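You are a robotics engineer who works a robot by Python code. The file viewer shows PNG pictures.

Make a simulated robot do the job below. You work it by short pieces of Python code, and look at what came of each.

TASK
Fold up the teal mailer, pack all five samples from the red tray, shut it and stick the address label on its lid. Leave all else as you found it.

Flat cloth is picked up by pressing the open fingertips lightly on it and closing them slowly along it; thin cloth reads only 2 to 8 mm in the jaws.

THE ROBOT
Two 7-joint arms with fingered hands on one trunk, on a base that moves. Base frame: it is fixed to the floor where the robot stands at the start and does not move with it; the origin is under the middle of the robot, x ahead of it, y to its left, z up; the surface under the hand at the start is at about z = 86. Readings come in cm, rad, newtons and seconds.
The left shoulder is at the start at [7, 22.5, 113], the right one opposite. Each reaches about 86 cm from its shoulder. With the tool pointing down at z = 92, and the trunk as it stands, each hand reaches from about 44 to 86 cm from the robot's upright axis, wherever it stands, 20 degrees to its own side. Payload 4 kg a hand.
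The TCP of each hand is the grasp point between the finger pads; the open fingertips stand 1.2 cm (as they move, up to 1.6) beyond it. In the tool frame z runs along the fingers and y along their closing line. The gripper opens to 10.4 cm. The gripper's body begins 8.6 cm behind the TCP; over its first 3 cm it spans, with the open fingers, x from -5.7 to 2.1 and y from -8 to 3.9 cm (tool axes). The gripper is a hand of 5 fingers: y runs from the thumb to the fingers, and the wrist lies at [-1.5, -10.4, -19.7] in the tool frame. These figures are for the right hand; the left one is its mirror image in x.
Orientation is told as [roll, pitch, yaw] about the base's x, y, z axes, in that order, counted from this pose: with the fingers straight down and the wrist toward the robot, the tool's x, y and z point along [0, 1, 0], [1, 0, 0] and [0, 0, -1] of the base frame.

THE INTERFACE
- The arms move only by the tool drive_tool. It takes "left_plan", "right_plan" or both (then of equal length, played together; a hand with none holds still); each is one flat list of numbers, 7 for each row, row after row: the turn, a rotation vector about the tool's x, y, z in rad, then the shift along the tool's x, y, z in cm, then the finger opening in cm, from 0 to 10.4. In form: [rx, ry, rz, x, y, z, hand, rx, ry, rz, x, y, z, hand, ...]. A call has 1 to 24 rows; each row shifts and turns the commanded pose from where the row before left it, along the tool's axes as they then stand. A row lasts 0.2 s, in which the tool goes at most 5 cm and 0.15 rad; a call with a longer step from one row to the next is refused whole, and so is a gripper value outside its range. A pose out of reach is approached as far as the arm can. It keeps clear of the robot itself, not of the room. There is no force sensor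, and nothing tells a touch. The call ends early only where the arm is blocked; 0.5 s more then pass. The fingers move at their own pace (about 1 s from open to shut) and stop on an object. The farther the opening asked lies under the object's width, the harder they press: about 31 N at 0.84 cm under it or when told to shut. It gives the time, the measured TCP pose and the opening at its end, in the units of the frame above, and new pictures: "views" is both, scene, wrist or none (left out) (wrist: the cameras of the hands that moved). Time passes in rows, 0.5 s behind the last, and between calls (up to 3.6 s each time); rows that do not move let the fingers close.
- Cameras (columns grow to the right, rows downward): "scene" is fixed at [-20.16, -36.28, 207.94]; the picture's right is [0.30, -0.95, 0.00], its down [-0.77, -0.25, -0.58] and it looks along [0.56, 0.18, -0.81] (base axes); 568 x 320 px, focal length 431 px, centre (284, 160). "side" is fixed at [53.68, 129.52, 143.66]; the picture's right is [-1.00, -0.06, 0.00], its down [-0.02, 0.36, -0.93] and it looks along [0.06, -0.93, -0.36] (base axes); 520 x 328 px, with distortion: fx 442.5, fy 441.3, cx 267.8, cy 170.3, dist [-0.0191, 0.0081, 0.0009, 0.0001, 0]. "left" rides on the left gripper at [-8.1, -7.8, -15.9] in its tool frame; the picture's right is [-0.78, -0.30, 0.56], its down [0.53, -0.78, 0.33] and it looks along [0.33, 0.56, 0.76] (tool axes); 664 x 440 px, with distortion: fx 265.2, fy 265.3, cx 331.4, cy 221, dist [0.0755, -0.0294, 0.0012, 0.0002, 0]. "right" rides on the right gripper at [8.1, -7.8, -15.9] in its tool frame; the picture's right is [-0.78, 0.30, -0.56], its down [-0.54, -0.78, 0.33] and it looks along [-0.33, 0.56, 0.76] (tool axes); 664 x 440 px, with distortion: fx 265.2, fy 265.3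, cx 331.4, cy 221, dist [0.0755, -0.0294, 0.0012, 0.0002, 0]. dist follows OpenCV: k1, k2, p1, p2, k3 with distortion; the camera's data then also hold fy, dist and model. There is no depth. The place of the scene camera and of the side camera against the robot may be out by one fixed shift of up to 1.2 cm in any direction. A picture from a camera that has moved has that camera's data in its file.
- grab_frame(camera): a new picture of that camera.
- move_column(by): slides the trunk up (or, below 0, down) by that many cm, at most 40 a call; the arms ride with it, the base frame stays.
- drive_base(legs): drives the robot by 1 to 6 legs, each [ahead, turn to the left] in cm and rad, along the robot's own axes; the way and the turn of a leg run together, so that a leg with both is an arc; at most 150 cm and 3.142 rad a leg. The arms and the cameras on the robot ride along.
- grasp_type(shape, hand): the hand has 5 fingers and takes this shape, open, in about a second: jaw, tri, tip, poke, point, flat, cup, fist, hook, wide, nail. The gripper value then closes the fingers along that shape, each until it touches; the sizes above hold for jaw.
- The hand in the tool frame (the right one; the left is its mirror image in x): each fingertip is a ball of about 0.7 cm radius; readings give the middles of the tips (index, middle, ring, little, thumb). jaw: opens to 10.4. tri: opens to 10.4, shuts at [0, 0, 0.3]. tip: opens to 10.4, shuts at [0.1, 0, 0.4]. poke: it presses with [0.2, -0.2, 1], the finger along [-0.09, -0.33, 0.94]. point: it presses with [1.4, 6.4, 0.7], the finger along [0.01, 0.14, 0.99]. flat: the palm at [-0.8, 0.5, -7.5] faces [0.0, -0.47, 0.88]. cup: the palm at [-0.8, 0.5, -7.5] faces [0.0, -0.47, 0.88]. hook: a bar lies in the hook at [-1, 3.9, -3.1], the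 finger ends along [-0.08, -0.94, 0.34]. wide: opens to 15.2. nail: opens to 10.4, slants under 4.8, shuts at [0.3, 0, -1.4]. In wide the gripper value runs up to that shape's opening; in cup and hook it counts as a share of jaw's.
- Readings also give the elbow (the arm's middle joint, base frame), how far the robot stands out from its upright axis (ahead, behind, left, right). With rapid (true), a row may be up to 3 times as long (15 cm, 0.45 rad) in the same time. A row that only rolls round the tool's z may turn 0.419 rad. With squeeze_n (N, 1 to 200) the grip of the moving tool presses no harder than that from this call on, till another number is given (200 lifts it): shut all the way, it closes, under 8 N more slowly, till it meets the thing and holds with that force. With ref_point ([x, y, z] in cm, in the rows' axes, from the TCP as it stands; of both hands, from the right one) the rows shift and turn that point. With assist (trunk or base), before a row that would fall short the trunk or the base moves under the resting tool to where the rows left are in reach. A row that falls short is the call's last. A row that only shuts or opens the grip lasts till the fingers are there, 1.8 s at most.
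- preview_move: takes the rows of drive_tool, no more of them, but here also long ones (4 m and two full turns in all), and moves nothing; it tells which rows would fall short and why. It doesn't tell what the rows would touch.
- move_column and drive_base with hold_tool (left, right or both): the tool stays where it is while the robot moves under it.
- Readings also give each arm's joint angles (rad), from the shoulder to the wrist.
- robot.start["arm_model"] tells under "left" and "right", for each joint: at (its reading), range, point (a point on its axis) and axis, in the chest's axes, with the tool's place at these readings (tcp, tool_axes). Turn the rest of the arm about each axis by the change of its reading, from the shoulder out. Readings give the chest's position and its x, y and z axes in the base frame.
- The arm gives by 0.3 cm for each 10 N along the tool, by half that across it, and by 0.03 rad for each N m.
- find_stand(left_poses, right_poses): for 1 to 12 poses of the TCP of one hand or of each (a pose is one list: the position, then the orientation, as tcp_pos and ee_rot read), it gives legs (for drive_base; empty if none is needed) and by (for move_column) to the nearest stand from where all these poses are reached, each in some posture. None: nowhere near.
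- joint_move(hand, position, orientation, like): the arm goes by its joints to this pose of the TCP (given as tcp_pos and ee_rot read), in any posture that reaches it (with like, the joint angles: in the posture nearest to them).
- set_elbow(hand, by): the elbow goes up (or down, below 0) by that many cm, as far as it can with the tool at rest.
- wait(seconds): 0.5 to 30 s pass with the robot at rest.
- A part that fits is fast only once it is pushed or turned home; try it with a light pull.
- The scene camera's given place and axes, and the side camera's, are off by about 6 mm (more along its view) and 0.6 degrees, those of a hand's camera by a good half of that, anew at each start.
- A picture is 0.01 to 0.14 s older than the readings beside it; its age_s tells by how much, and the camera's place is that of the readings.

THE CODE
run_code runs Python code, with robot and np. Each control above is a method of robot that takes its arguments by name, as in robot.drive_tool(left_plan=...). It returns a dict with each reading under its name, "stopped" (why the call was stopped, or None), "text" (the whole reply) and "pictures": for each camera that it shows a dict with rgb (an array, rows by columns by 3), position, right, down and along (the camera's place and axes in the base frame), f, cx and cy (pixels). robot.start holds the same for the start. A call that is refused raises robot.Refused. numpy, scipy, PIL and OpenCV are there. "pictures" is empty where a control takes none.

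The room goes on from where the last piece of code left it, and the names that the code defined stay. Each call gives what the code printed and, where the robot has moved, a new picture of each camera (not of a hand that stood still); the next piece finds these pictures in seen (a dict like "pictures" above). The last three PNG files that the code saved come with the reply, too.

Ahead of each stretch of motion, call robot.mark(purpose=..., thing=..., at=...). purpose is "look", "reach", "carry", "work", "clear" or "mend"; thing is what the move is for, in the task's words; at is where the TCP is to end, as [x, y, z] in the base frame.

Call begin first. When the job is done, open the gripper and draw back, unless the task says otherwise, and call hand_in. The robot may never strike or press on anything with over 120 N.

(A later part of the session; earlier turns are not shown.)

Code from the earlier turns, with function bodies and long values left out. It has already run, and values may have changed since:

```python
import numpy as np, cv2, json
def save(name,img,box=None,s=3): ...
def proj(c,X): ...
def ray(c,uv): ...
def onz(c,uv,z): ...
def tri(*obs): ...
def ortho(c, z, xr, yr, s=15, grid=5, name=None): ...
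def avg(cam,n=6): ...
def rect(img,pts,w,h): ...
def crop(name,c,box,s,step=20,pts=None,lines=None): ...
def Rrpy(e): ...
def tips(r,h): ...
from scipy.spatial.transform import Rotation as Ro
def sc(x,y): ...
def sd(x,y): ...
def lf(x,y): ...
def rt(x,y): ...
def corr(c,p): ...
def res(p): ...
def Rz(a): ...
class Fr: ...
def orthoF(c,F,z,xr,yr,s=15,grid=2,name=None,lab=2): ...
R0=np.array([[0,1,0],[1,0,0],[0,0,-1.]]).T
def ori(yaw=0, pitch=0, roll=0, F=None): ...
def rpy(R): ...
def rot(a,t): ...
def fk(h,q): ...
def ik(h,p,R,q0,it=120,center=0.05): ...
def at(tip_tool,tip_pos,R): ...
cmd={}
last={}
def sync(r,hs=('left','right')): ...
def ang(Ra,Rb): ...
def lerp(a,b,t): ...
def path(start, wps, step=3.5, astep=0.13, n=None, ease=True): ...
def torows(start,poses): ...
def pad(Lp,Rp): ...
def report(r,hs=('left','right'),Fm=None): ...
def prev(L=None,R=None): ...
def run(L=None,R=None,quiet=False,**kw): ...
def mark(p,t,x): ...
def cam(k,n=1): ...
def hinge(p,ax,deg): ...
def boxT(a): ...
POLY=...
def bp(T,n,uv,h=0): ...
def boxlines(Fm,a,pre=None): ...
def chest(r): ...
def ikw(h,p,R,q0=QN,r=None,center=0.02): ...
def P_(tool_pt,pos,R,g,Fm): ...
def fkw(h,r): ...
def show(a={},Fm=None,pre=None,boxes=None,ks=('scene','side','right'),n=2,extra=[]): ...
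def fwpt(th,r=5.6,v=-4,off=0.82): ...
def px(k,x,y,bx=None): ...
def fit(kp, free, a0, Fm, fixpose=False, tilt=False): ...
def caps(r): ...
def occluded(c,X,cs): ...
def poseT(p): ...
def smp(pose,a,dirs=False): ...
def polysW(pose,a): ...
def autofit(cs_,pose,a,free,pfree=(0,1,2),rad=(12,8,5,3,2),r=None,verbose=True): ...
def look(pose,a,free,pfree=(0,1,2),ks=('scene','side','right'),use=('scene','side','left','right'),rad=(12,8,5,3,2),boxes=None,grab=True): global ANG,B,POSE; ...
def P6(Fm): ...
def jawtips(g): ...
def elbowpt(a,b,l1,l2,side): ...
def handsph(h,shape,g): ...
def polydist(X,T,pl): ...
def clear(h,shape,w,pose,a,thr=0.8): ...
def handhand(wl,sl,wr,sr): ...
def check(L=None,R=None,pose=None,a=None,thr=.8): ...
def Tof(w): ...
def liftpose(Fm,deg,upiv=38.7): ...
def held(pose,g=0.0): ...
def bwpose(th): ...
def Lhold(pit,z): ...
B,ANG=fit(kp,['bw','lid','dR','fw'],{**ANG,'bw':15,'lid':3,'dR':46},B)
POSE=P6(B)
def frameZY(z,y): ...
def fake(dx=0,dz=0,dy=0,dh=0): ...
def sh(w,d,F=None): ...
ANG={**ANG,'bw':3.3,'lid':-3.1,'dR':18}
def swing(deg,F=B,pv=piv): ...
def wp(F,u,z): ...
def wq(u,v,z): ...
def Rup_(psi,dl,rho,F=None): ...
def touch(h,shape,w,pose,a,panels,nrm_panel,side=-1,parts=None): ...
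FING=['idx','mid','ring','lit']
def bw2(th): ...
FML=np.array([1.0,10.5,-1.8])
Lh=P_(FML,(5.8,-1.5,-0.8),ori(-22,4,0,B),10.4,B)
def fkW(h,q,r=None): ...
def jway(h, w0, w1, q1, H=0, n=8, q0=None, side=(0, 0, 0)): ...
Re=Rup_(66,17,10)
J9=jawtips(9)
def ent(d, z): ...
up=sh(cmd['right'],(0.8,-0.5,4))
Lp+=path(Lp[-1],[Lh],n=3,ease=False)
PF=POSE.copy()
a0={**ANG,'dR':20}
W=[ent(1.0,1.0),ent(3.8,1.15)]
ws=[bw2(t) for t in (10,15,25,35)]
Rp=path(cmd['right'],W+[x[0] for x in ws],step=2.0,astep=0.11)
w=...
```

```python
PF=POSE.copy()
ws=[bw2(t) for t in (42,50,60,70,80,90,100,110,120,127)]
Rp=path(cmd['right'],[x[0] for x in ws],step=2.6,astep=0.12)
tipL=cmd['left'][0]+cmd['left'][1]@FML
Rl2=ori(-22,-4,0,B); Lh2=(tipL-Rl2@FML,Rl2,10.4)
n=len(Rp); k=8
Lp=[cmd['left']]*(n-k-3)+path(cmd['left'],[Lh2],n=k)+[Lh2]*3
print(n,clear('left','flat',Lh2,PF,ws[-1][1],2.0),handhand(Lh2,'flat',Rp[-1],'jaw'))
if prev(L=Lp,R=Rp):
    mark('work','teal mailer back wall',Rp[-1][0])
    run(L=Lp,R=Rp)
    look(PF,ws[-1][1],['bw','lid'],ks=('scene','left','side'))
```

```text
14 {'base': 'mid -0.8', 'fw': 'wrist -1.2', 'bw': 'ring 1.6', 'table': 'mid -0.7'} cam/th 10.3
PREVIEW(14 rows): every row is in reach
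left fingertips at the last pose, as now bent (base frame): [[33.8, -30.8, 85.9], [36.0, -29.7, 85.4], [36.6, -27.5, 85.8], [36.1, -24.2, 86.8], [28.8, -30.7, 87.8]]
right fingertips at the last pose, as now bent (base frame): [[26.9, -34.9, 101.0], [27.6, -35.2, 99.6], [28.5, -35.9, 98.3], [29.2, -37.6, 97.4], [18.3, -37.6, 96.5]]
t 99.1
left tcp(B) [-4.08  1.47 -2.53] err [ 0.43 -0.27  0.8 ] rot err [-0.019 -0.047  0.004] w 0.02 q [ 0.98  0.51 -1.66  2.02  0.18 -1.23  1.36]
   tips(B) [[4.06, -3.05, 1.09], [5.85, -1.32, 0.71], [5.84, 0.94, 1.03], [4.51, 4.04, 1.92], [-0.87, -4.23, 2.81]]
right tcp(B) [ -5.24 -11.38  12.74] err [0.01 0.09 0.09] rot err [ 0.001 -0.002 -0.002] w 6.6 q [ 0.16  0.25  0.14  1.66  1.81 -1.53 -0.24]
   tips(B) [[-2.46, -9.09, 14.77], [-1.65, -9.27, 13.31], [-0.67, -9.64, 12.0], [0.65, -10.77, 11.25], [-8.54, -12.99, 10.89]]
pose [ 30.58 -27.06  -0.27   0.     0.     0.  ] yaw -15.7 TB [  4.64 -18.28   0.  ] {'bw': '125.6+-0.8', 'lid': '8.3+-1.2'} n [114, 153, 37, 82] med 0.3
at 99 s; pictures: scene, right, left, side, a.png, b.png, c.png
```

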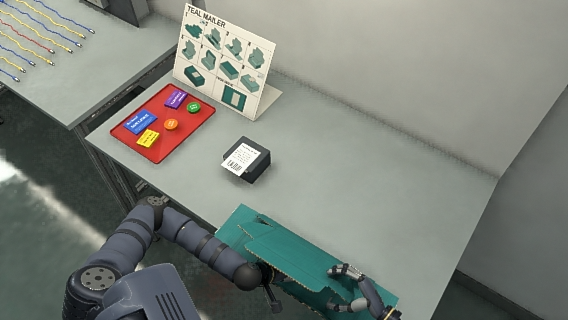

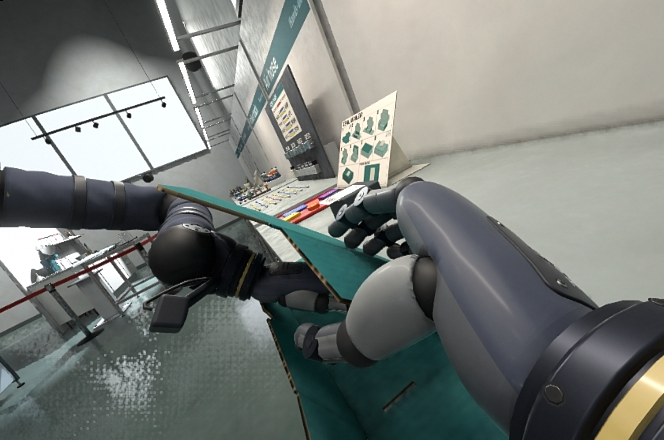

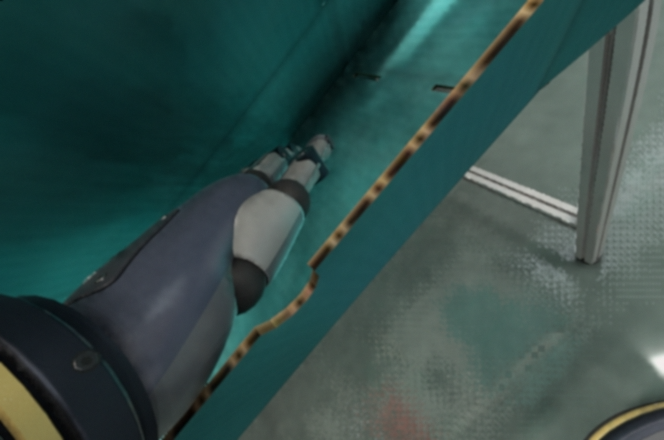

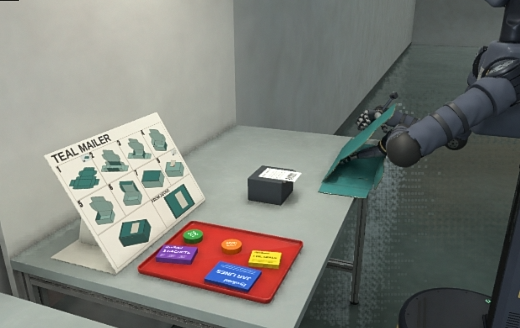

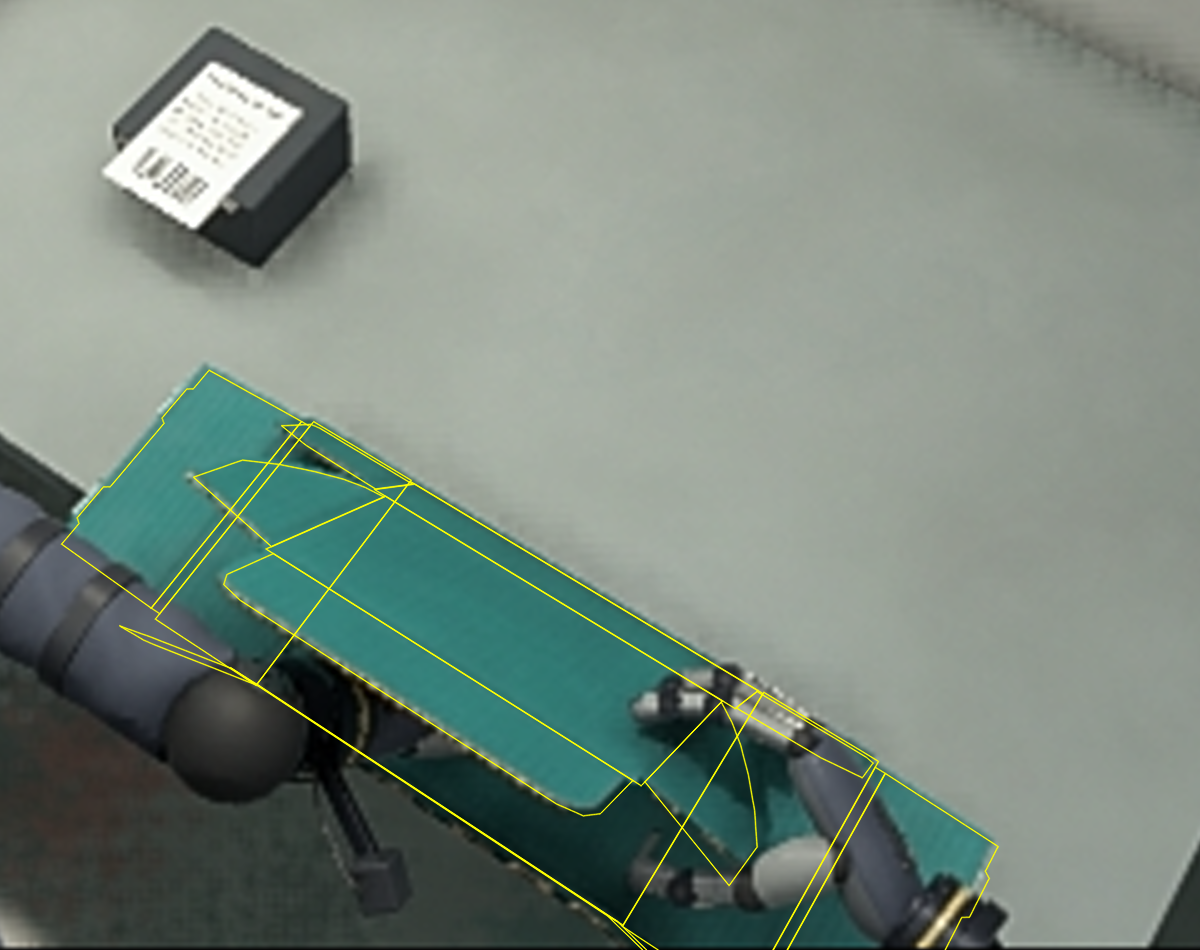

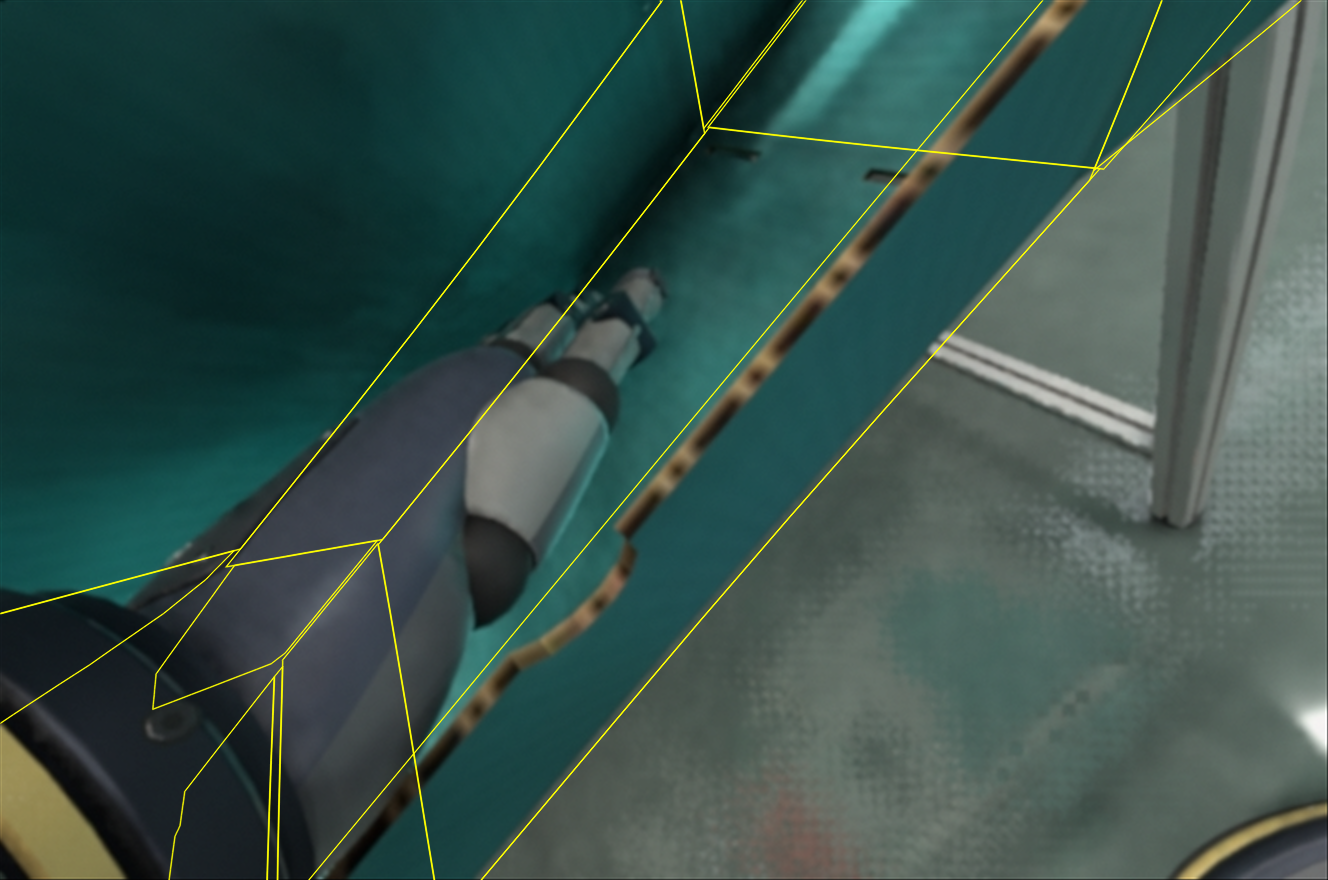

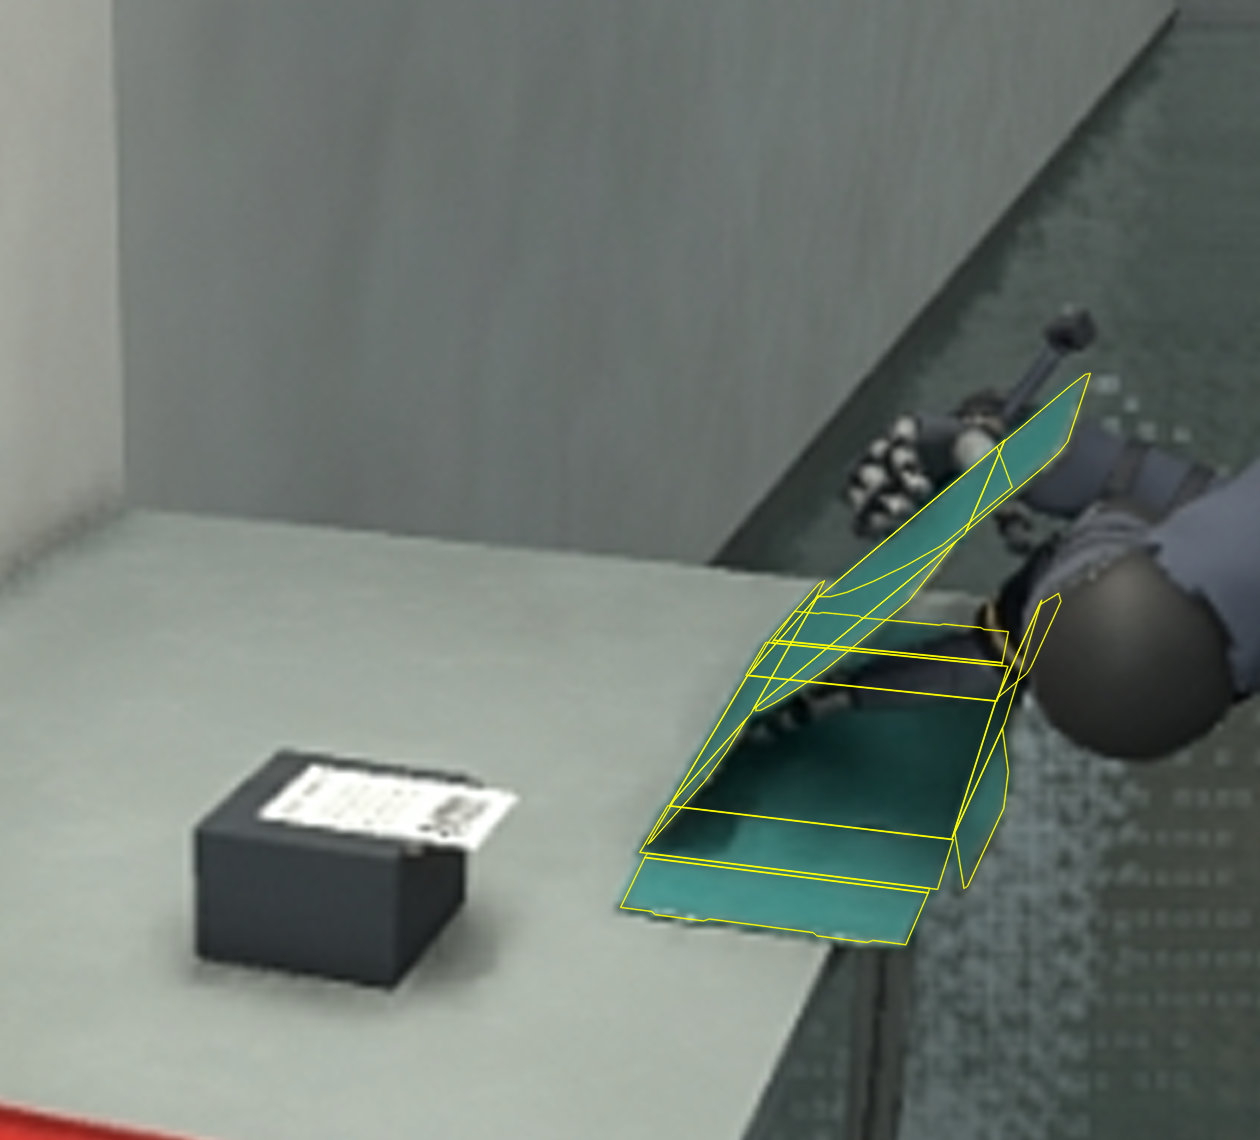

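```python
PF=POSE.copy()
R1=path(cmd['right'],[bw2(131)[0],bw2(135.5)[0]],n=3)
R1+=path(R1[-1],[bw2(t)[0] for t in (127,120,110,100,90,80,70,60)],step=3.6,astep=0.145)
ar={**ANG,'bw':67,'lid':3,'dR':24}
def earB(ph,th0=67,rc=5.0,rr=5.8,h='right',gap=0,F=None,pose=None,aa=None):
    s=-1 if h=='right' else 1; n='eB'+h[0].upper(); F=F or B
    M=min(7.3,0.39*max(ph,0)); th=th0+M/rc*np.cos(np.radians(ph))*rr/0.45
    a={**(aa or ar),'bw':th,n:ph}; T=boxT(a); g=7.0
    R=Rup_(110,float(np.interp(ph,[0,60,130],[-14,-8,8])),72,Fr([0,0,0],0))
    J=jawtips(g)[0]
    if h=='left': R=np.diag([1,-1,1])@R@np.diag([-1,1,1]); J=J*[-1,1,1]
    R=F.R@R
    w=P_(J,bp(T,n,(8.15+rr,s*(12.3+rc)),-.85-gap),R,g,F); return w,a
we,_=earB(0,gap=1.3)
Lh3=P_(FML,(3.0,3.5,-0.55),ori(-22,15,0,B),10.4,B)
R2=path(R1[-1],[sh(bw2(60)[0],(0.3,-5,-1.5)),sh(we,(0.8,-0.5,2.5)),we],step=3,astep=0.14)
L2=path(cmd['left'],[sh(cmd['left'],(-0.3,0,3.0)),sh(Lh3,(0,0,2.8)),sh(Lh3,(0,0,1.4))],n=len(R2)-1)+[sh(Lh3,(0,0,0.6)),Lh3]
print(len(R1),len(R2),len(L2))
L2,R2=pad(L2,R2)
check(L=L2,R=R2,a=ar,thr=1.0)
q=last['r']['right_joint angles']
for ph in (0,20,45,70,90,110,130):
    w,a=earB(ph); q,e,m,el=ikw('right',w[0],w[1],q0=q); print(ph,round(a['bw']),B.l(w[0]+jawtips(7)@w[1].T).round(1).tolist(),q.round(1),'%.1f'%e,clear('right','jaw',w,PF,a,0.8),handhand(Lh3,'flat',w,'jaw'))
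Lall=[cmd['left']]*len(R1)+L2; Rall=R1+R2
prev(L=Lall,R=Rall)
```

```text
13 9 10
0 L {'base': 'mid -0.8', 'fw': 'thB -0.5', 'table': 'mid -0.6'} R {} mid/lit 16.6
1 L {'fw': 'thB -0.1'} R {} mid/lit 17.2
2 L {'fw': 'thB 0.7'} R {} idx/lit 18.4
3 L {} R {} idx/ring 19.1
4 L {} R {} idx/ring 20.0
5 L {} R {} th/th 20.5
6 L {'base': 'mid 0.8'} R {} th/th 20.9
7 L {'base': 'mid -0.1', 'table': 'mid 0.2'} R {} th/th 20.4
8 L {'base': 'mid -0.7', 'table': 'mid -0.7'} R {'table': 'lit 0.1'} th/th 19.9
9 L {'base': 'ring -0.8', 'table': 'mid -0.7'} R {'table': 'lit 0.1'} th/th 20.0
0 67 [[11.2, -17.3, 5.1], [10.7, -17.9, 3.6], [10.4, -18.8, 2.2], [10.4, -20.8, 1.3], [3.4, -19.5, 7.8]] [ 0.5  0.6 -0.3  1.2  1.7 -1.3  0.4] 0.0 {'eBR': 'idx 0.0', 'table': 'lit 0.6'} th/th 19.7
20 85 [[7.8, -17.3, 6.0], [7.3, -17.8, 4.5], [7.0, -18.8, 3.1], [6.9, -20.8, 2.2], [-0.1, -19.2, 8.6]] [ 0.3  0.7 -0.2  1.5  1.8 -1.2  0.5] 0.0 {'eBR': 'mid -0.1'} th/th 18.9
45 80 [[6.2, -16.4, 6.4], [5.7, -17.0, 4.8], [5.4, -17.9, 3.5], [5.3, -20.0, 2.6], [-1.7, -18.1, 8.9]] [ 0.3  0.7 -0.2  1.6  1.7 -1.1  0.5] 0.0 {'eBR': 'idx 0.0'} th/th 17.7
70 73 [[5.6, -14.8, 7.0], [5.1, -15.4, 5.4], [4.8, -16.3, 4.1], [4.5, -18.3, 3.2], [-2.5, -15.9, 9.3]] [ 0.2  0.7 -0.2  1.7  1.7 -1.   0.6] 0.0 {'eBR': 'idx 0.0'} th/th 15.8
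90 67 [[5.8, -13.2, 7.4], [5.3, -13.7, 5.9], [5.0, -14.6, 4.6], [4.6, -16.7, 3.8], [-2.4, -13.6, 9.6]] [ 0.2  0.7 -0.2  1.8  1.5 -0.9  0.8] 0.0 {'eBR': 'idx 0.0'} th/th 13.7
110 61 [[6.7, -11.4, 7.6], [6.2, -11.9, 6.1], [5.8, -12.9, 4.8], [5.2, -14.9, 4.0], [-1.6, -11.2, 9.6]] [ 0.2  0.7 -0.3  1.9  1.3 -0.8  0.9] 0.0 {'eBR': 'idx 0.0'} th/th 11.6
130 55 [[7.9, -9.7, 7.4], [7.4, -10.3, 5.9], [7.0, -11.2, 4.6], [6.3, -13.2, 3.8], [-0.4, -8.9, 9.1]] [ 0.2  0.7 -0.4  1.9  1.1 -0.7  1.1] 0.0 {'eBR': 'idx 0.0'} th/th 9.6
PREVIEW(23 rows): every row is in reach
left fingertips at the last pose, as now bent (base frame): [[32.6, -25.9, 86.4], [34.7, -24.6, 85.6], [35.4, -22.5, 86.2], [35.3, -19.5, 88.0], [28.3, -26.2, 89.5]]
right fingertips at the last pose, as now bent (base frame): [[37.6, -47.0, 90.7], [37.0, -47.4, 89.2], [36.5, -48.2, 87.7], [36.2, -49.8, 86.7], [29.9, -47.0, 93.3]]
at 99 s; pictures: scene, side
```

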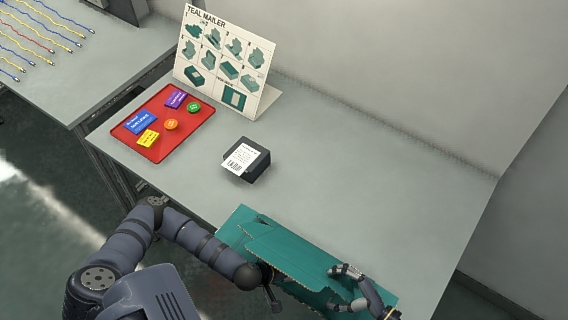

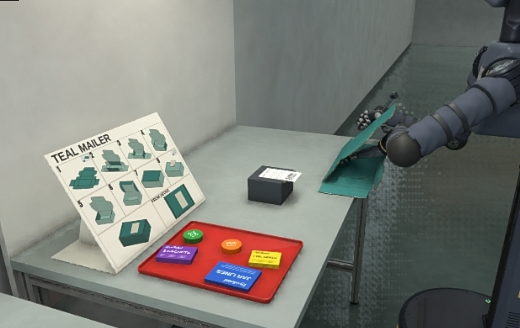

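```python
R1=path(cmd['right'],[bw2(131)[0],bw2(135.5)[0]],n=3)
R1+=path(R1[-1],[bw2(t)[0] for t in (127,120,110,100,90,80,70,60,56)],step=3.6,astep=0.145)
we=sh(earB(0,gap=1.6)[0],(0,0,0.9))
R2=path(R1[-1],[sh(bw2(56)[0],(0,-5,-1.2)),sh(we,(0.8,-0.5,2.2)),we],step=3,astep=0.14)
L2=path(cmd['left'],[sh(cmd['left'],(-0.3,0,3.0)),sh(Lh3,(0,0,2.8)),sh(Lh3,(0,0,1.4))],n=8)+[sh(Lh3,(0,0,0.6)),Lh3]
Lall=[cmd['left']]*len(R1)+L2; Rall=R1+R2
mark('work','teal mailer back wall',R1[2][0])
run(L=Lall,R=Rall)
look(PF,{**ar,'bw':68},['bw','lid','fw'],ks=('scene','right','side'))
```

```text
t 104.2
left tcp(B) [-7.24  6.32  0.97] err [-0.03 -0.23  0.54] rot err [-0.013 -0.031  0.004] w 0.02 q [ 1.14  0.59 -1.59  2.08  0.74 -1.35  1.18]
   tips(B) [[1.52, 1.54, 1.23], [3.61, 3.22, 0.82], [3.28, 5.54, 1.11], [2.37, 8.48, 2.76], [-2.63, 0.05, 4.25]]
right tcp(B) [  8.83 -18.74   6.46] err [-0.    0.07 -0.11] rot err [-0.003 -0.002  0.002] w 7.07 q [ 0.52  0.47 -0.11  1.16  1.57 -1.42  0.36]
   tips(B) [[12.73, -17.24, 5.32], [12.18, -17.81, 3.79], [11.9, -18.7, 2.37], [11.85, -20.39, 1.38], [4.92, -19.4, 8.05]]
pose [ 30.01 -26.36  -0.28   0.     0.     0.  ] yaw -15.9 TB [  3.88 -17.78   0.  ] {'bw': '51.3+-0.7', 'lid': '3.4+-1.1', 'fw': '73.4+-0.3'} n [129, 119, 17, 74] med 0.38
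at 104 s; pictures: scene, right, left, side, a.png, b.png, c.png
```

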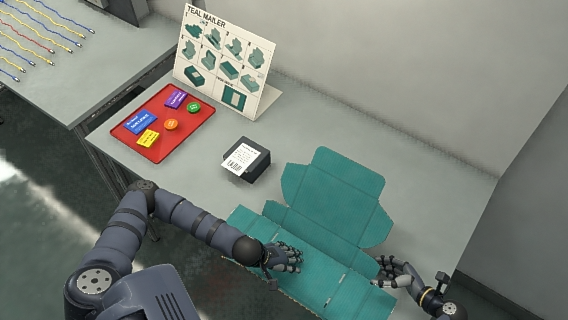

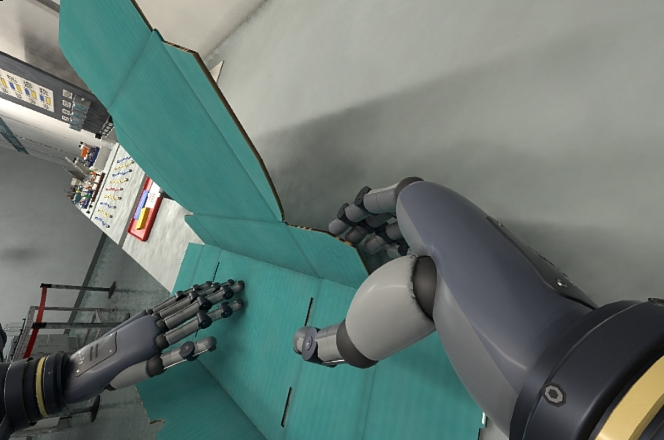

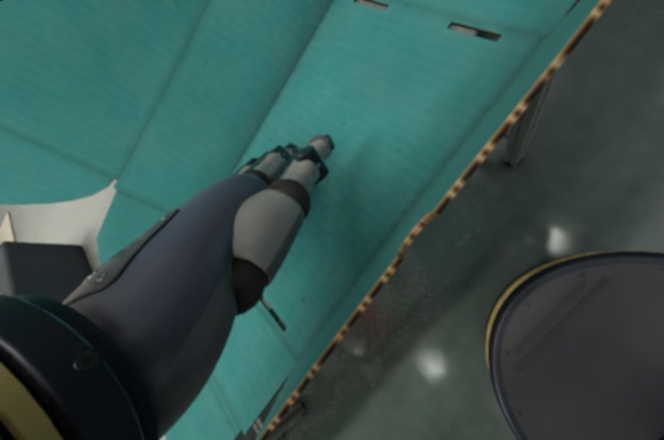

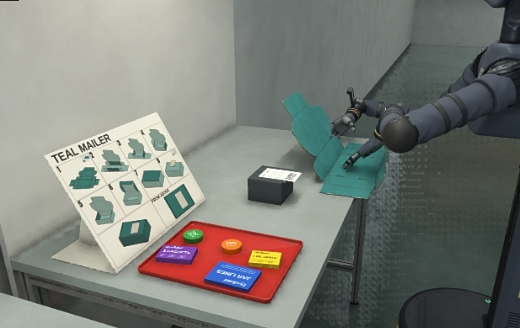

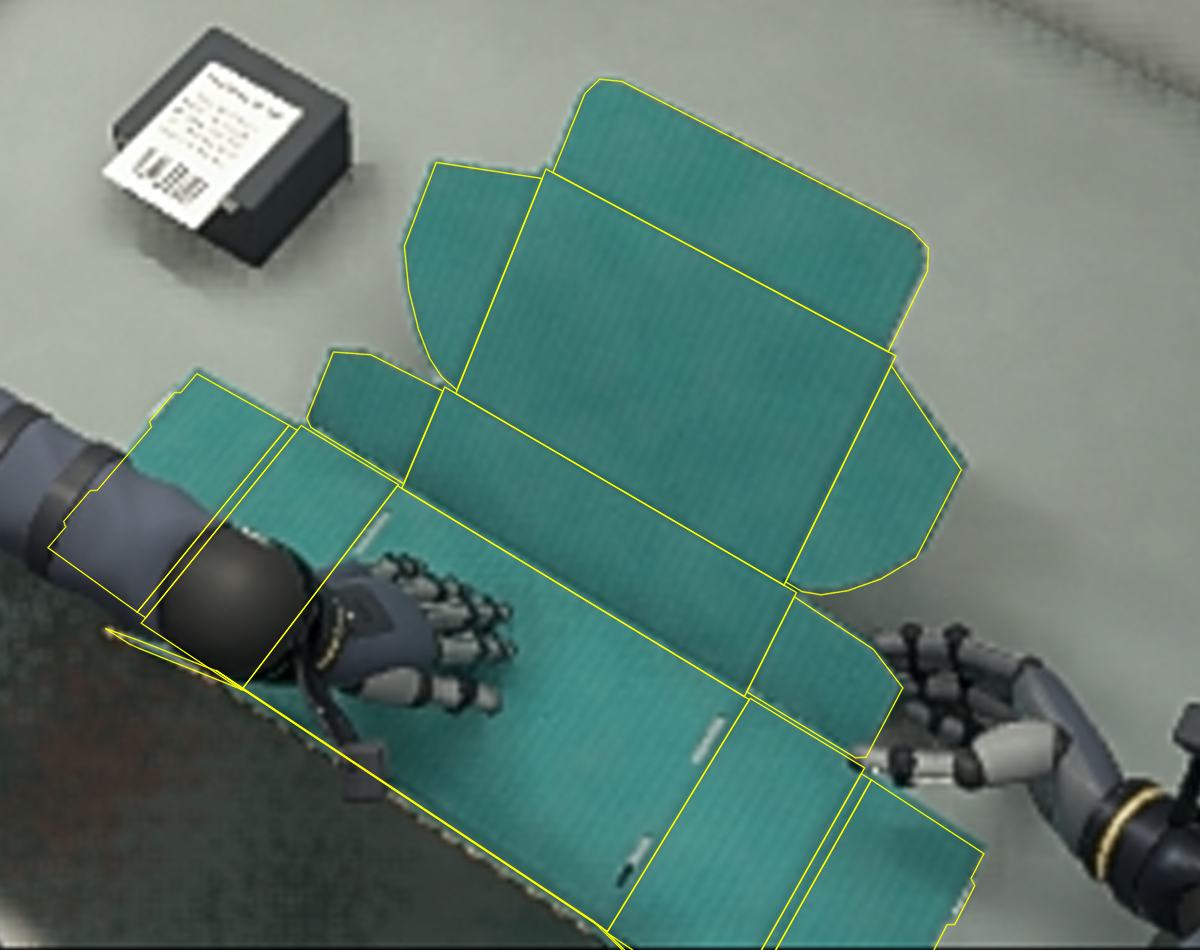

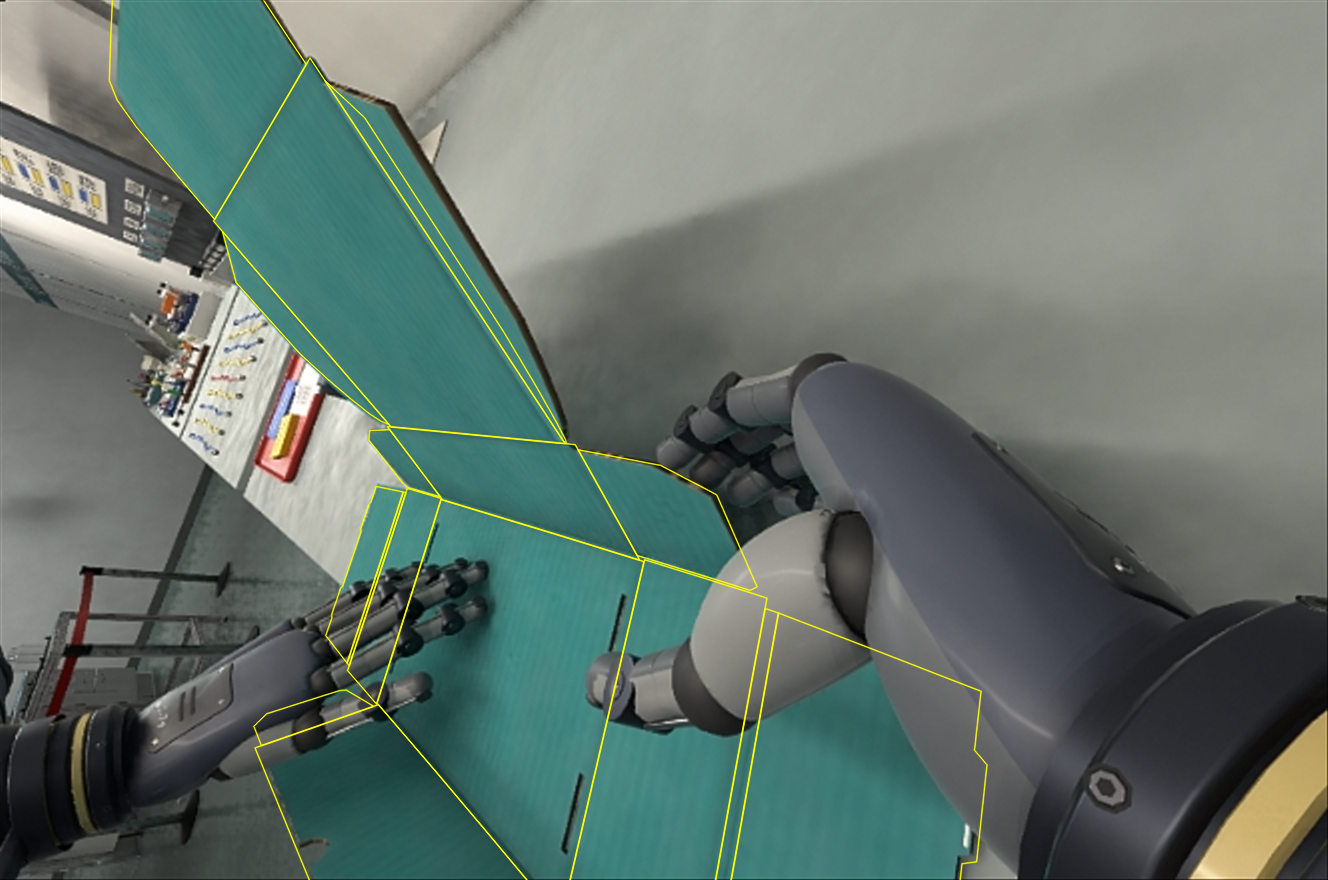

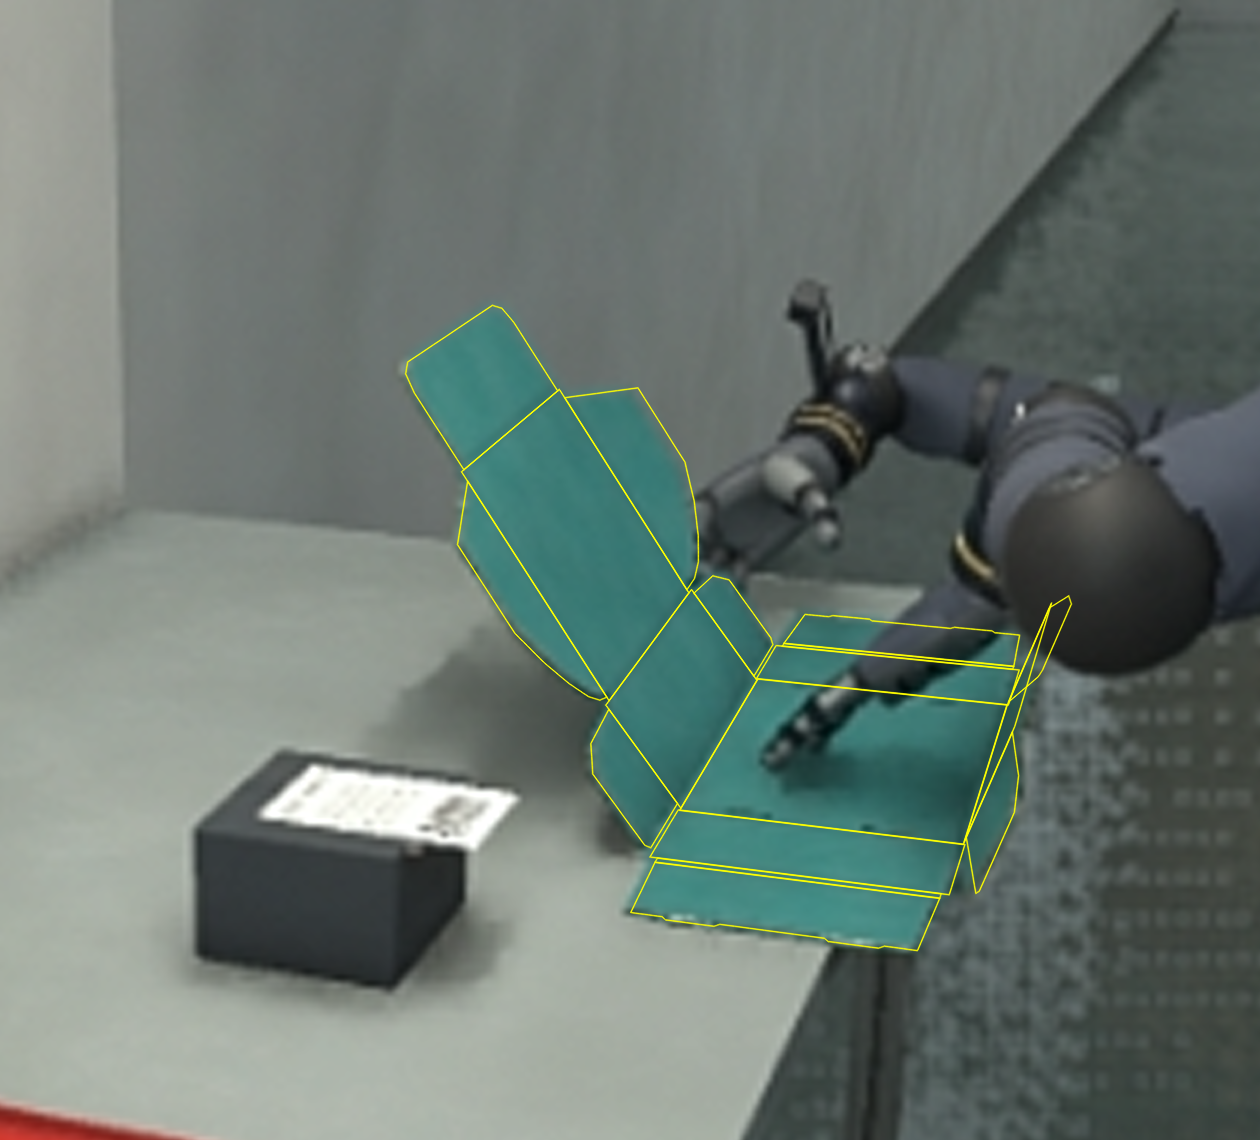

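```python
PF=POSE.copy(); ar={**ANG,'dR':16}
from scipy.optimize import minimize
def dists(h,shape,w,pose,a,parts=None,panels=None):
    N,X,rr=handsph(h,shape,w[2])
    if parts is not None: k=np.isin(N,parts); N,X,rr=N[k],X[k],rr[k]
    X=w[0]+X@w[1].T; T=boxT(a); P=poseT(pose); return {n:float((polydist(X,P@T[n],POLY[n])-rr).min()) for n in (panels or POLY)}
TH=np.array([0,-6,0.27])
FA=FING+[f+'P' for f in FING]
def zpose(x): return P_(TH,(x[0],x[1],0.95),ori(x[2],x[3],x[4],B),10.4,B)
for bw_ in (76,80):
  az={**ar,'bw':bw_,'eBR':5}
  def cost(x,show=False):
    w=zpose(x); _,b=touch('right','jaw',w,PF,az,['eBR'],'eBR',parts=FA)
    d=dists('right','jaw',w,PF,az,panels=['dR','lid','bw','fw','eFR','sR'])
    Tp=B.l(w[0]+jawtips(10.4)@w[1].T)
    c=10*min(abs(b[0]),5)**2+sum(3*max(0,1.5-d[k])**2 for k in ('dR','lid','bw','fw','eFR'))+3*max(0,.8-d['sR'])**2
    c+=0.3*max(0,-8.5-x[1])**2+0.3*max(0,0.5-x[0])**2+2*max(0,Tp[0,2]-4.3)**2+2*max(0,-17.3-Tp[0,1])**2+(x[4]/40)**2*.6+(x[2]/60)**2*.3+3*max(0,1.2-Tp[:4,2].min())**2
    if show: print(x.round(1),b,{k:round(v,1) for k,v in d.items()},Tp.round(1).tolist(),'wrist',B.l(w[0]+w[1]@[-1.5,-10.4,-19.7]).round(0),'cam',B.l(w[0]+w[1]@[8.4,-8.4,-16.7]).round(0),ikw('right',w[0],w[1],q0=last['r']['right_joint angles'])[0].round(2),round(c,2))
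    return c
  for x0 in ([1.5,-10,-30,-15,20],[2.5,-9,-40,-10,10]):
    s=minimize(cost,np.array(x0,float),method='Nelder-Mead',options=dict(maxfev=500,initial_simplex=np.array([x0]+[np.array(x0)+d for d in np.diag([1,1,8,6,8])])))
    cost(s.x,True)
```

```text
[  2.9 -10.9 -26.1 -13.2  35.8] (-0.03, 'eBR', 'lit', [12.5, -20.8]) {'dR': 1.5, 'lid': 4.6, 'bw': 3.8, 'fw': 5.1, 'eFR': 3.8, 'sR': 1.1} [[13.5, -15.5, 3.9], [13.1, -16.8, 2.9], [12.6, -18.3, 2.3], [11.3, -20.2, 2.9], [2.9, -10.9, 1.0]] wrist [-10. -19.  15.] cam [ -4. -11.  19.] [ 0.09  0.37 -0.37  1.99 -0.03 -0.94  1.18] 2.24
[  4.1 -10.1 -40.8  -6.5  29.7] (-0.02, 'eBR', 'idxP', [15.8, -18.0]) {'dR': 1.5, 'lid': 5.2, 'bw': 3.2, 'fw': 5.2, 'eFR': 5.3, 'sR': 1.7} [[13.5, -17.4, 2.5], [12.6, -18.6, 1.6], [11.6, -19.9, 1.2], [10.0, -21.4, 2.0], [4.2, -10.1, 1.0]] wrist [ -8. -15.  17.] cam [-0. -8. 19.] [ 0.22  0.3  -0.48  1.95 -0.21 -1.31  1.42] 1.29
[  1.8 -10.9 -28.4 -12.8  30.5] (0.05, 'eBR', 'ring', [14.5, -20.4]) {'dR': 1.4, 'lid': 4.5, 'bw': 3.7, 'fw': 4.5, 'eFR': 4.0, 'sR': 1.0} [[12.3, -15.9, 3.8], [11.8, -17.3, 2.9], [11.2, -18.8, 2.5], [9.8, -20.6, 3.2], [1.9, -10.9, 1.0]] wrist [-11. -17.  16.] cam [-5. -9. 19.] [ 0.11  0.37 -0.43  2.03 -0.13 -1.09  1.23] 2.25
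[  3.8 -10.  -41.8  -8.7  31.9] (-0.0, 'eBR', 'idxP', [15.9, -17.9]) {'dR': 1.5, 'lid': 5.3, 'bw': 3.5, 'fw': 4.1, 'eFR': 4.3, 'sR': 1.9} [[12.9, -17.4, 3.0], [12.1, -18.5, 2.1], [11.2, -19.8, 1.6], [9.4, -21.3, 2.3], [3.8, -10.0, 1.0]] wrist [ -9. -14.  16.] cam [-1. -8. 19.] [ 0.17  0.28 -0.47  1.97 -0.29 -1.26  1.44] 1.18
at 104 s; pictures: none, as the robot has not moved
```

```python
_jt=jawtips
def jawtips(g):
    T_=_jt(min(g,10.4)); s=max(0,(g-10.4)/4.8)
    return T_+s*np.array([[0,2.4,0]]*4+[[0,-2.4,0]])+s**1.5*np.array([0,0,-1.7])
def zpose(x,g=15.2): return P_(jawtips(g)[4],(x[0],x[1],0.95),ori(x[2],x[3],x[4],B),g,B)
def zopt(bw_,x0,g=15.2):
  az={**ar,'bw':bw_,'eBR':5}
  def cost(x,show=False):
    w=zpose(x,g); _,b=touch('right','jaw',w,PF,az,['eBR'],'eBR',parts=FA)
    d=dists('right','jaw',w,PF,az,panels=['dR','lid','bw','fw','eFR','sR'])
    Tp=B.l(w[0]+jawtips(g)@w[1].T)
    c=10*min(abs(b[0]),5)**2+sum(3*max(0,1.5-d[k])**2 for k in ('dR','lid','bw','fw','eFR'))+3*max(0,.8-d['sR'])**2
    c+=0.1*max(0,-5.5-x[1])**2+0.5*max(0,0.8-x[0])**2+2*max(0,Tp[0,2]-4.3)**2+1*max(0,-17.0-Tp[0,1])**2+(x[4]/40)**2*.6+(x[2]/60)**2*.3+3*max(0,1.6-Tp[:4,2].min())**2
    if show: print(x.round(1),b,{k:round(v,1) for k,v in d.items()},Tp.round(1).tolist(),'wrist',B.l(w[0]+w[1]@[-1.5,-10.4,-19.7]).round(0),'cam',B.l(w[0]+w[1]@[8.4,-8.4,-16.7]).round(0),ikw('right',w[0],w[1],q0=last['r']['right_joint angles'])[0].round(2),round(c,2))
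    return c
  s=minimize(cost,np.array(x0,float),method='Nelder-Mead',options=dict(maxfev=600,initial_simplex=np.array([x0]+[np.array(x0)+d for d in np.diag([1,1,8,6,8])])))
  cost(s.x,True); return s.x
for x0 in ([1,-8,-35,-10,20],[1.5,-7,-40,-10,30],[0,-9,-25,-12,25]): xz=zopt(79,x0)
print(B.l(cmd['right'][0]).round(1), Ro.from_matrix(B.R.T@cmd['right'][1]@R0.T).as_euler('ZYX',degrees=True).round(0))
```

```text
[  3.9  -9.1 -28.1 -10.4  47.2] (0.01, 'eBR', 'ringP', [13.6, -19.9]) {'dR': 1.5, 'lid': 4.4, 'bw': 3.4, 'fw': 5.2, 'eFR': 3.0, 'sR': 2.4} [[18.6, -16.4, 4.3], [18.2, -17.5, 3.1], [17.8, -18.9, 2.2], [16.5, -20.9, 2.3], [3.9, -9.1, 1.0]] wrist [ -6. -20.  12.] cam [ -1. -13.  17.] [ 0.13  0.31 -0.33  1.81  0.1  -0.71  1.19] 2.23
[  3.   -9.5 -24.2  -7.7  43.6] (-0.0, 'eBR', 'litP', [12.1, -21.0]) {'dR': 1.5, 'lid': 4.2, 'bw': 3.4, 'fw': 6.4, 'eFR': 4.3, 'sR': 2.1} [[18.3, -15.8, 3.5], [17.9, -17.0, 2.3], [17.5, -18.4, 1.5], [16.4, -20.5, 1.8], [3.0, -9.5, 1.0]] wrist [ -6. -21.  13.] cam [ -1. -13.  18.] [ 0.17  0.36 -0.35  1.81  0.2  -0.79  1.13] 2.41
[  4.7  -8.8 -33.   -8.1  44.1] (0.01, 'eBR', 'ringP', [13.5, -20.0]) {'dR': 1.4, 'lid': 3.6, 'bw': 2.7, 'fw': 4.7, 'eFR': 3.7, 'sR': 2.7} [[18.8, -17.4, 3.6], [18.3, -18.5, 2.4], [17.6, -19.8, 1.6], [16.2, -21.7, 1.8], [4.7, -8.8, 1.0]] wrist [ -6. -18.  13.] cam [  0. -11.  18.] [ 0.17  0.31 -0.38  1.81 -0.04 -0.84  1.34] 2.14
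[  9.6 -19.3   6.6] [14. 22. 75.]
at 104 s; pictures: none, as the robot has not moved
```

```python
def zopt(bw_,x0,g=10.4):
  az={**ar,'bw':bw_,'eBR':7}
  def cost(x,show=False):
    w=zpose(x,g); _,b=touch('right','jaw',w,PF,az,['eBR'],'eBR',parts=FA)
    d=dists('right','jaw',w,PF,az,panels=['dR','lid','bw','fw','eFR','sR'])
    Tp=B.l(w[0]+jawtips(g)@w[1].T)
    c=10*min(abs(b[0]),5)**2+sum(3*max(0,1.3-d[k])**2 for k in ('dR','lid','bw','fw','eFR'))+3*max(0,.8-d['sR'])**2
    c+=0.25*max(0,-7.5-x[1])**2+0.15*max(0,x[0]-2)**2+2*max(0,Tp[0,2]-4.3)**2+1*max(0,-17.3-Tp[0,1])**2+(x[4]/40)**2*.6+(x[2]/60)**2*.3+3*max(0,1.9-Tp[:4,2].min())**2
    if show: print(x.round(1),b,{k:round(v,1) for k,v in d.items()},Tp.round(1).tolist(),'wrist',B.l(w[0]+w[1]@[-1.5,-10.4,-19.7]).round(0),'cam',B.l(w[0]+w[1]@[8.4,-8.4,-16.7]).round(0),ikw('right',w[0],w[1],q0=last['r']['right_joint angles'])[0].round(2),round(c,2))
    return c
  s=minimize(cost,np.array(x0,float),method='Nelder-Mead',options=dict(maxfev=500,initial_simplex=np.array([x0]+[np.array(x0)+d for d in np.diag([1,1,8,6,8])])))
  cost(s.x,True); return s.x
XZ=[zopt(82,x0) for x0 in ([3.3,-10,-42,-9,31],[3,-9,-50,-10,30],[2.5,-10,-35,-12,28])]
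```

```text
[  3.2  -9.8 -42.4 -10.4  29.3] (0.02, 'eBR', 'ring', [13.4, -20.7]) {'dR': 1.2, 'lid': 4.9, 'bw': 4.1, 'fw': 3.8, 'eFR': 4.0, 'sR': 2.0} [[12.2, -17.3, 3.3], [11.3, -18.5, 2.5], [10.4, -19.7, 2.0], [8.6, -21.2, 2.8], [3.2, -9.8, 1.0]] wrist [-10. -13.  17.] cam [-2. -7. 19.] [ 0.17  0.26 -0.49  1.99 -0.35 -1.31  1.42] 2.07
[ -6.1  -7.4   0.  -13.4   0. ] (8.6, 'eBR', 'litP', [16.0, -12.9]) {'dR': 4.0, 'lid': 3.4, 'bw': 2.3, 'fw': 1.3, 'eFR': 4.4, 'sR': 3.8} [[5.4, -6.8, 3.6], [5.4, -8.5, 3.6], [5.4, -10.1, 4.0], [4.8, -11.7, 5.7], [-6.1, -7.4, 1.0]] wrist [-15.  -9.  19.] cam [-12.   1.  17.] [ 0.22  0.34 -0.74  2.16 -0.22 -1.47  0.8 ] 250.0
[  3.4  -9.9 -37.  -13.   44. ] (0.01, 'eBR', 'idxP', [15.6, -17.9]) {'dR': 2.4, 'lid': 5.4, 'bw': 3.9, 'fw': 2.6, 'eFR': 1.4, 'sR': 1.9} [[12.9, -16.4, 4.0], [12.4, -17.5, 2.8], [11.7, -18.8, 2.0], [10.1, -20.6, 2.2], [3.4, -9.9, 1.0]] wrist [-11. -17.  13.] cam [ -5. -11.  18.] [ 0.02  0.29 -0.36  1.99 -0.25 -0.87  1.42] 2.54
at 104 s; pictures: none, as the robot has not moved
```

```python
from scipy.optimize import brentq
def wallang(Mx,thr=68,k=0.23):
    return brentq(lambda t:k*(t-thr)+0.00047*(6047*np.cos(np.radians(t))+7490*np.cos(np.radians(t+3.4)))-Mx,0,130)
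def earB(ph,rc=5.2):
    I=lambda xs,ys: float(np.interp(ph,xs,ys))
    rr=I([0,15,60,120],[6.9,5.5,5.0,4.8]); M=min(4.1,0.3*ph); th=wallang(M*np.cos(np.radians(ph))*rr/rc)
    a={**ar,'bw':th,'eBR':ph}; T=boxT(a); g=7.0
    R=Rup_(110,I([0,60,120],[-14,-8,4]),72)
    w=P_(jawtips(g)[0],bp(T,'eBR',(8.15+rr,-12.3-rc),-.85),R,g,B)
    w,b=touch('right','jaw',w,PF,a,['eBR'],'eBR',parts=FING); return w,a,b
print(wallang(0))
for ph in (0,5,14,30,50,70,90,105,120):
    w,a,b=earB(ph); print(ph,round(a['bw']),b,B.l(w[0]+jawtips(7)@w[1].T).round(1).tolist(),clear('right','jaw',w,PF,a,0.8))
az={**ar,'bw':82,'eBR':60}
def z2(x,g=10.4): return P_(jawtips(g)[4],(x[0],x[1],0.95),Rup_(x[2],x[3],x[4]),g,B)
def cost(x,show=False):
    w=z2(x); _,b=touch('right','jaw',w,PF,az,['bw'],'bw',parts=FING)
    d=dists('right','jaw',w,PF,az,panels=['dR','lid','eBR','fw','eFR','sR','iR'])
    Tp=B.l(w[0]+jawtips(10.4)@w[1].T)
    c=10*min(abs(b[0]),5)**2+sum(3*max(0,1.3-d[k])**2 for k in ('dR','lid','fw','eFR'))+3*max(0,.8-d['sR'])**2+3*max(0,1.5-d['iR'])**2+max(0,0.3-d['eBR'])**2
    c+=0.25*max(0,-6.5-x[1])**2+2*max(0,Tp[0,2]-5.5)**2+2*max(0,-10.3-Tp[0,1])**2+((x[2]-135)/30)**2+3*max(0,1.9-Tp[:4,2].min())**2
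    if show: print(x.round(1),b,{k:round(v,1) for k,v in d.items()},Tp.round(1).tolist(),'wrist',B.l(w[0]+w[1]@[-1.5,-10.4,-19.7]).round(0),'cam',B.l(w[0]+w[1]@[8.4,-8.4,-16.7]).round(0),ikw('right',w[0],w[1],q0=last['r']['right_joint angles'])[0].round(2),round(c,2))
    return c
for x0 in ([-1,-8,118,12,103],[-1,-9,125,5,103]):
    s=minimize(cost,np.array(x0,float),method='Nelder-Mead',options=dict(maxfev=500,initial_simplex=np.array([x0]+[np.array(x0)+d for d in np.diag([.5,1,5,5,4])]))); cost(s.x,True)
```

```text
51.51111658839614
0 52 (-0.03, 'eBR', 'idx', [15.0, -17.5]) [[13.1, -17.5, 5.0], [12.6, -18.1, 3.5], [12.3, -19.0, 2.1], [12.3, -21.0, 1.2], [5.3, -19.7, 7.7]] {'eBR': 'idx 0.0', 'table': 'lit 0.5'}
5 65 (-0.03, 'eBR', 'idx', [14.6, -17.5]) [[11.2, -17.6, 5.8], [10.7, -18.1, 4.3], [10.4, -19.0, 2.9], [10.3, -21.1, 2.0], [3.4, -19.7, 8.5]] {'eBR': 'idx 0.0'}
14 85 (0.2, 'eBR', 'mid', [12.2, -18.1]) [[8.4, -17.6, 5.7], [7.9, -18.2, 4.2], [7.6, -19.1, 2.8], [7.5, -21.1, 1.9], [0.6, -19.6, 8.4]] {'eBR': 'mid 0.0'}
30 80 (-0.03, 'eBR', 'idx', [13.5, -17.5]) [[7.2, -17.2, 5.7], [6.7, -17.8, 4.2], [6.4, -18.7, 2.8], [6.3, -20.7, 1.9], [-0.7, -19.0, 8.3]] {'eBR': 'idx 0.0'}
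50 71 (-0.03, 'eBR', 'idx', [13.3, -17.5]) [[6.5, -16.3, 6.1], [6.0, -16.8, 4.6], [5.7, -17.7, 3.2], [5.5, -19.8, 2.3], [-1.5, -17.8, 8.6]] {'eBR': 'idx -0.0'}
70 61 (-0.03, 'eBR', 'idx', [13.1, -17.5]) [[6.5, -14.8, 6.7], [6.0, -15.4, 5.2], [5.7, -16.3, 3.8], [5.4, -18.4, 3.0], [-1.6, -16.0, 9.1]] {'eBR': 'idx -0.0'}
90 52 (-0.03, 'eBR', 'idx', [13.0, -17.5]) [[7.1, -13.1, 7.2], [6.6, -13.7, 5.7], [6.3, -14.6, 4.3], [5.9, -16.7, 3.5], [-1.1, -13.7, 9.4]] {'eBR': 'idx 0.0'}
105 45 (-0.03, 'eBR', 'idx', [13.0, -17.5]) [[7.9, -11.7, 7.3], [7.4, -12.3, 5.7], [7.1, -13.2, 4.4], [6.6, -15.3, 3.6], [-0.3, -11.9, 9.3]] {'eBR': 'idx -0.0'}
120 39 (-0.03, 'eBR', 'idx', [13.0, -17.5]) [[8.8, -10.4, 7.0], [8.3, -11.0, 5.4], [7.9, -11.9, 4.1], [7.4, -13.9, 3.4], [0.5, -10.2, 8.9]] {'eBR': 'idx -0.0'}
[ -0.4  -8.8 120.   11.8 100.5] (0.07, 'bw', 'idx', [13.9, -12.4]) {'dR': 1.0, 'lid': 1.3, 'eBR': -0.1, 'fw': 6.3, 'eFR': 1.4, 'sR': 1.0, 'iR': 1.5} [[10.8, -10.6, 4.7], [11.1, -11.4, 3.3], [11.3, -12.5, 2.1], [10.8, -14.8, 1.6], [-0.4, -8.8, 1.0]] wrist [-10. -26.   7.] cam [ -9. -19.  15.] [-0.04  0.39 -0.22  1.8   1.24 -0.43  0.17] 2.53
[  0.   -8.6 120.9  12.5  99.8] (-0.06, 'bw', 'idx', [14.3, -12.8]) {'dR': 1.0, 'lid': 1.2, 'eBR': -0.0, 'fw': 6.6, 'eFR': 1.3, 'sR': 1.1, 'iR': 1.6} [[11.2, -10.4, 4.7], [11.4, -11.3, 3.2], [11.6, -12.5, 2.1], [11.1, -14.7, 1.6], [0.0, -8.6, 1.0]] wrist [-10. -25.   8.] cam [ -9. -18.  15.] [-0.03  0.39 -0.23  1.8   1.16 -0.43  0.24] 2.25
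at 104 s; pictures: none, as the robot has not moved
```

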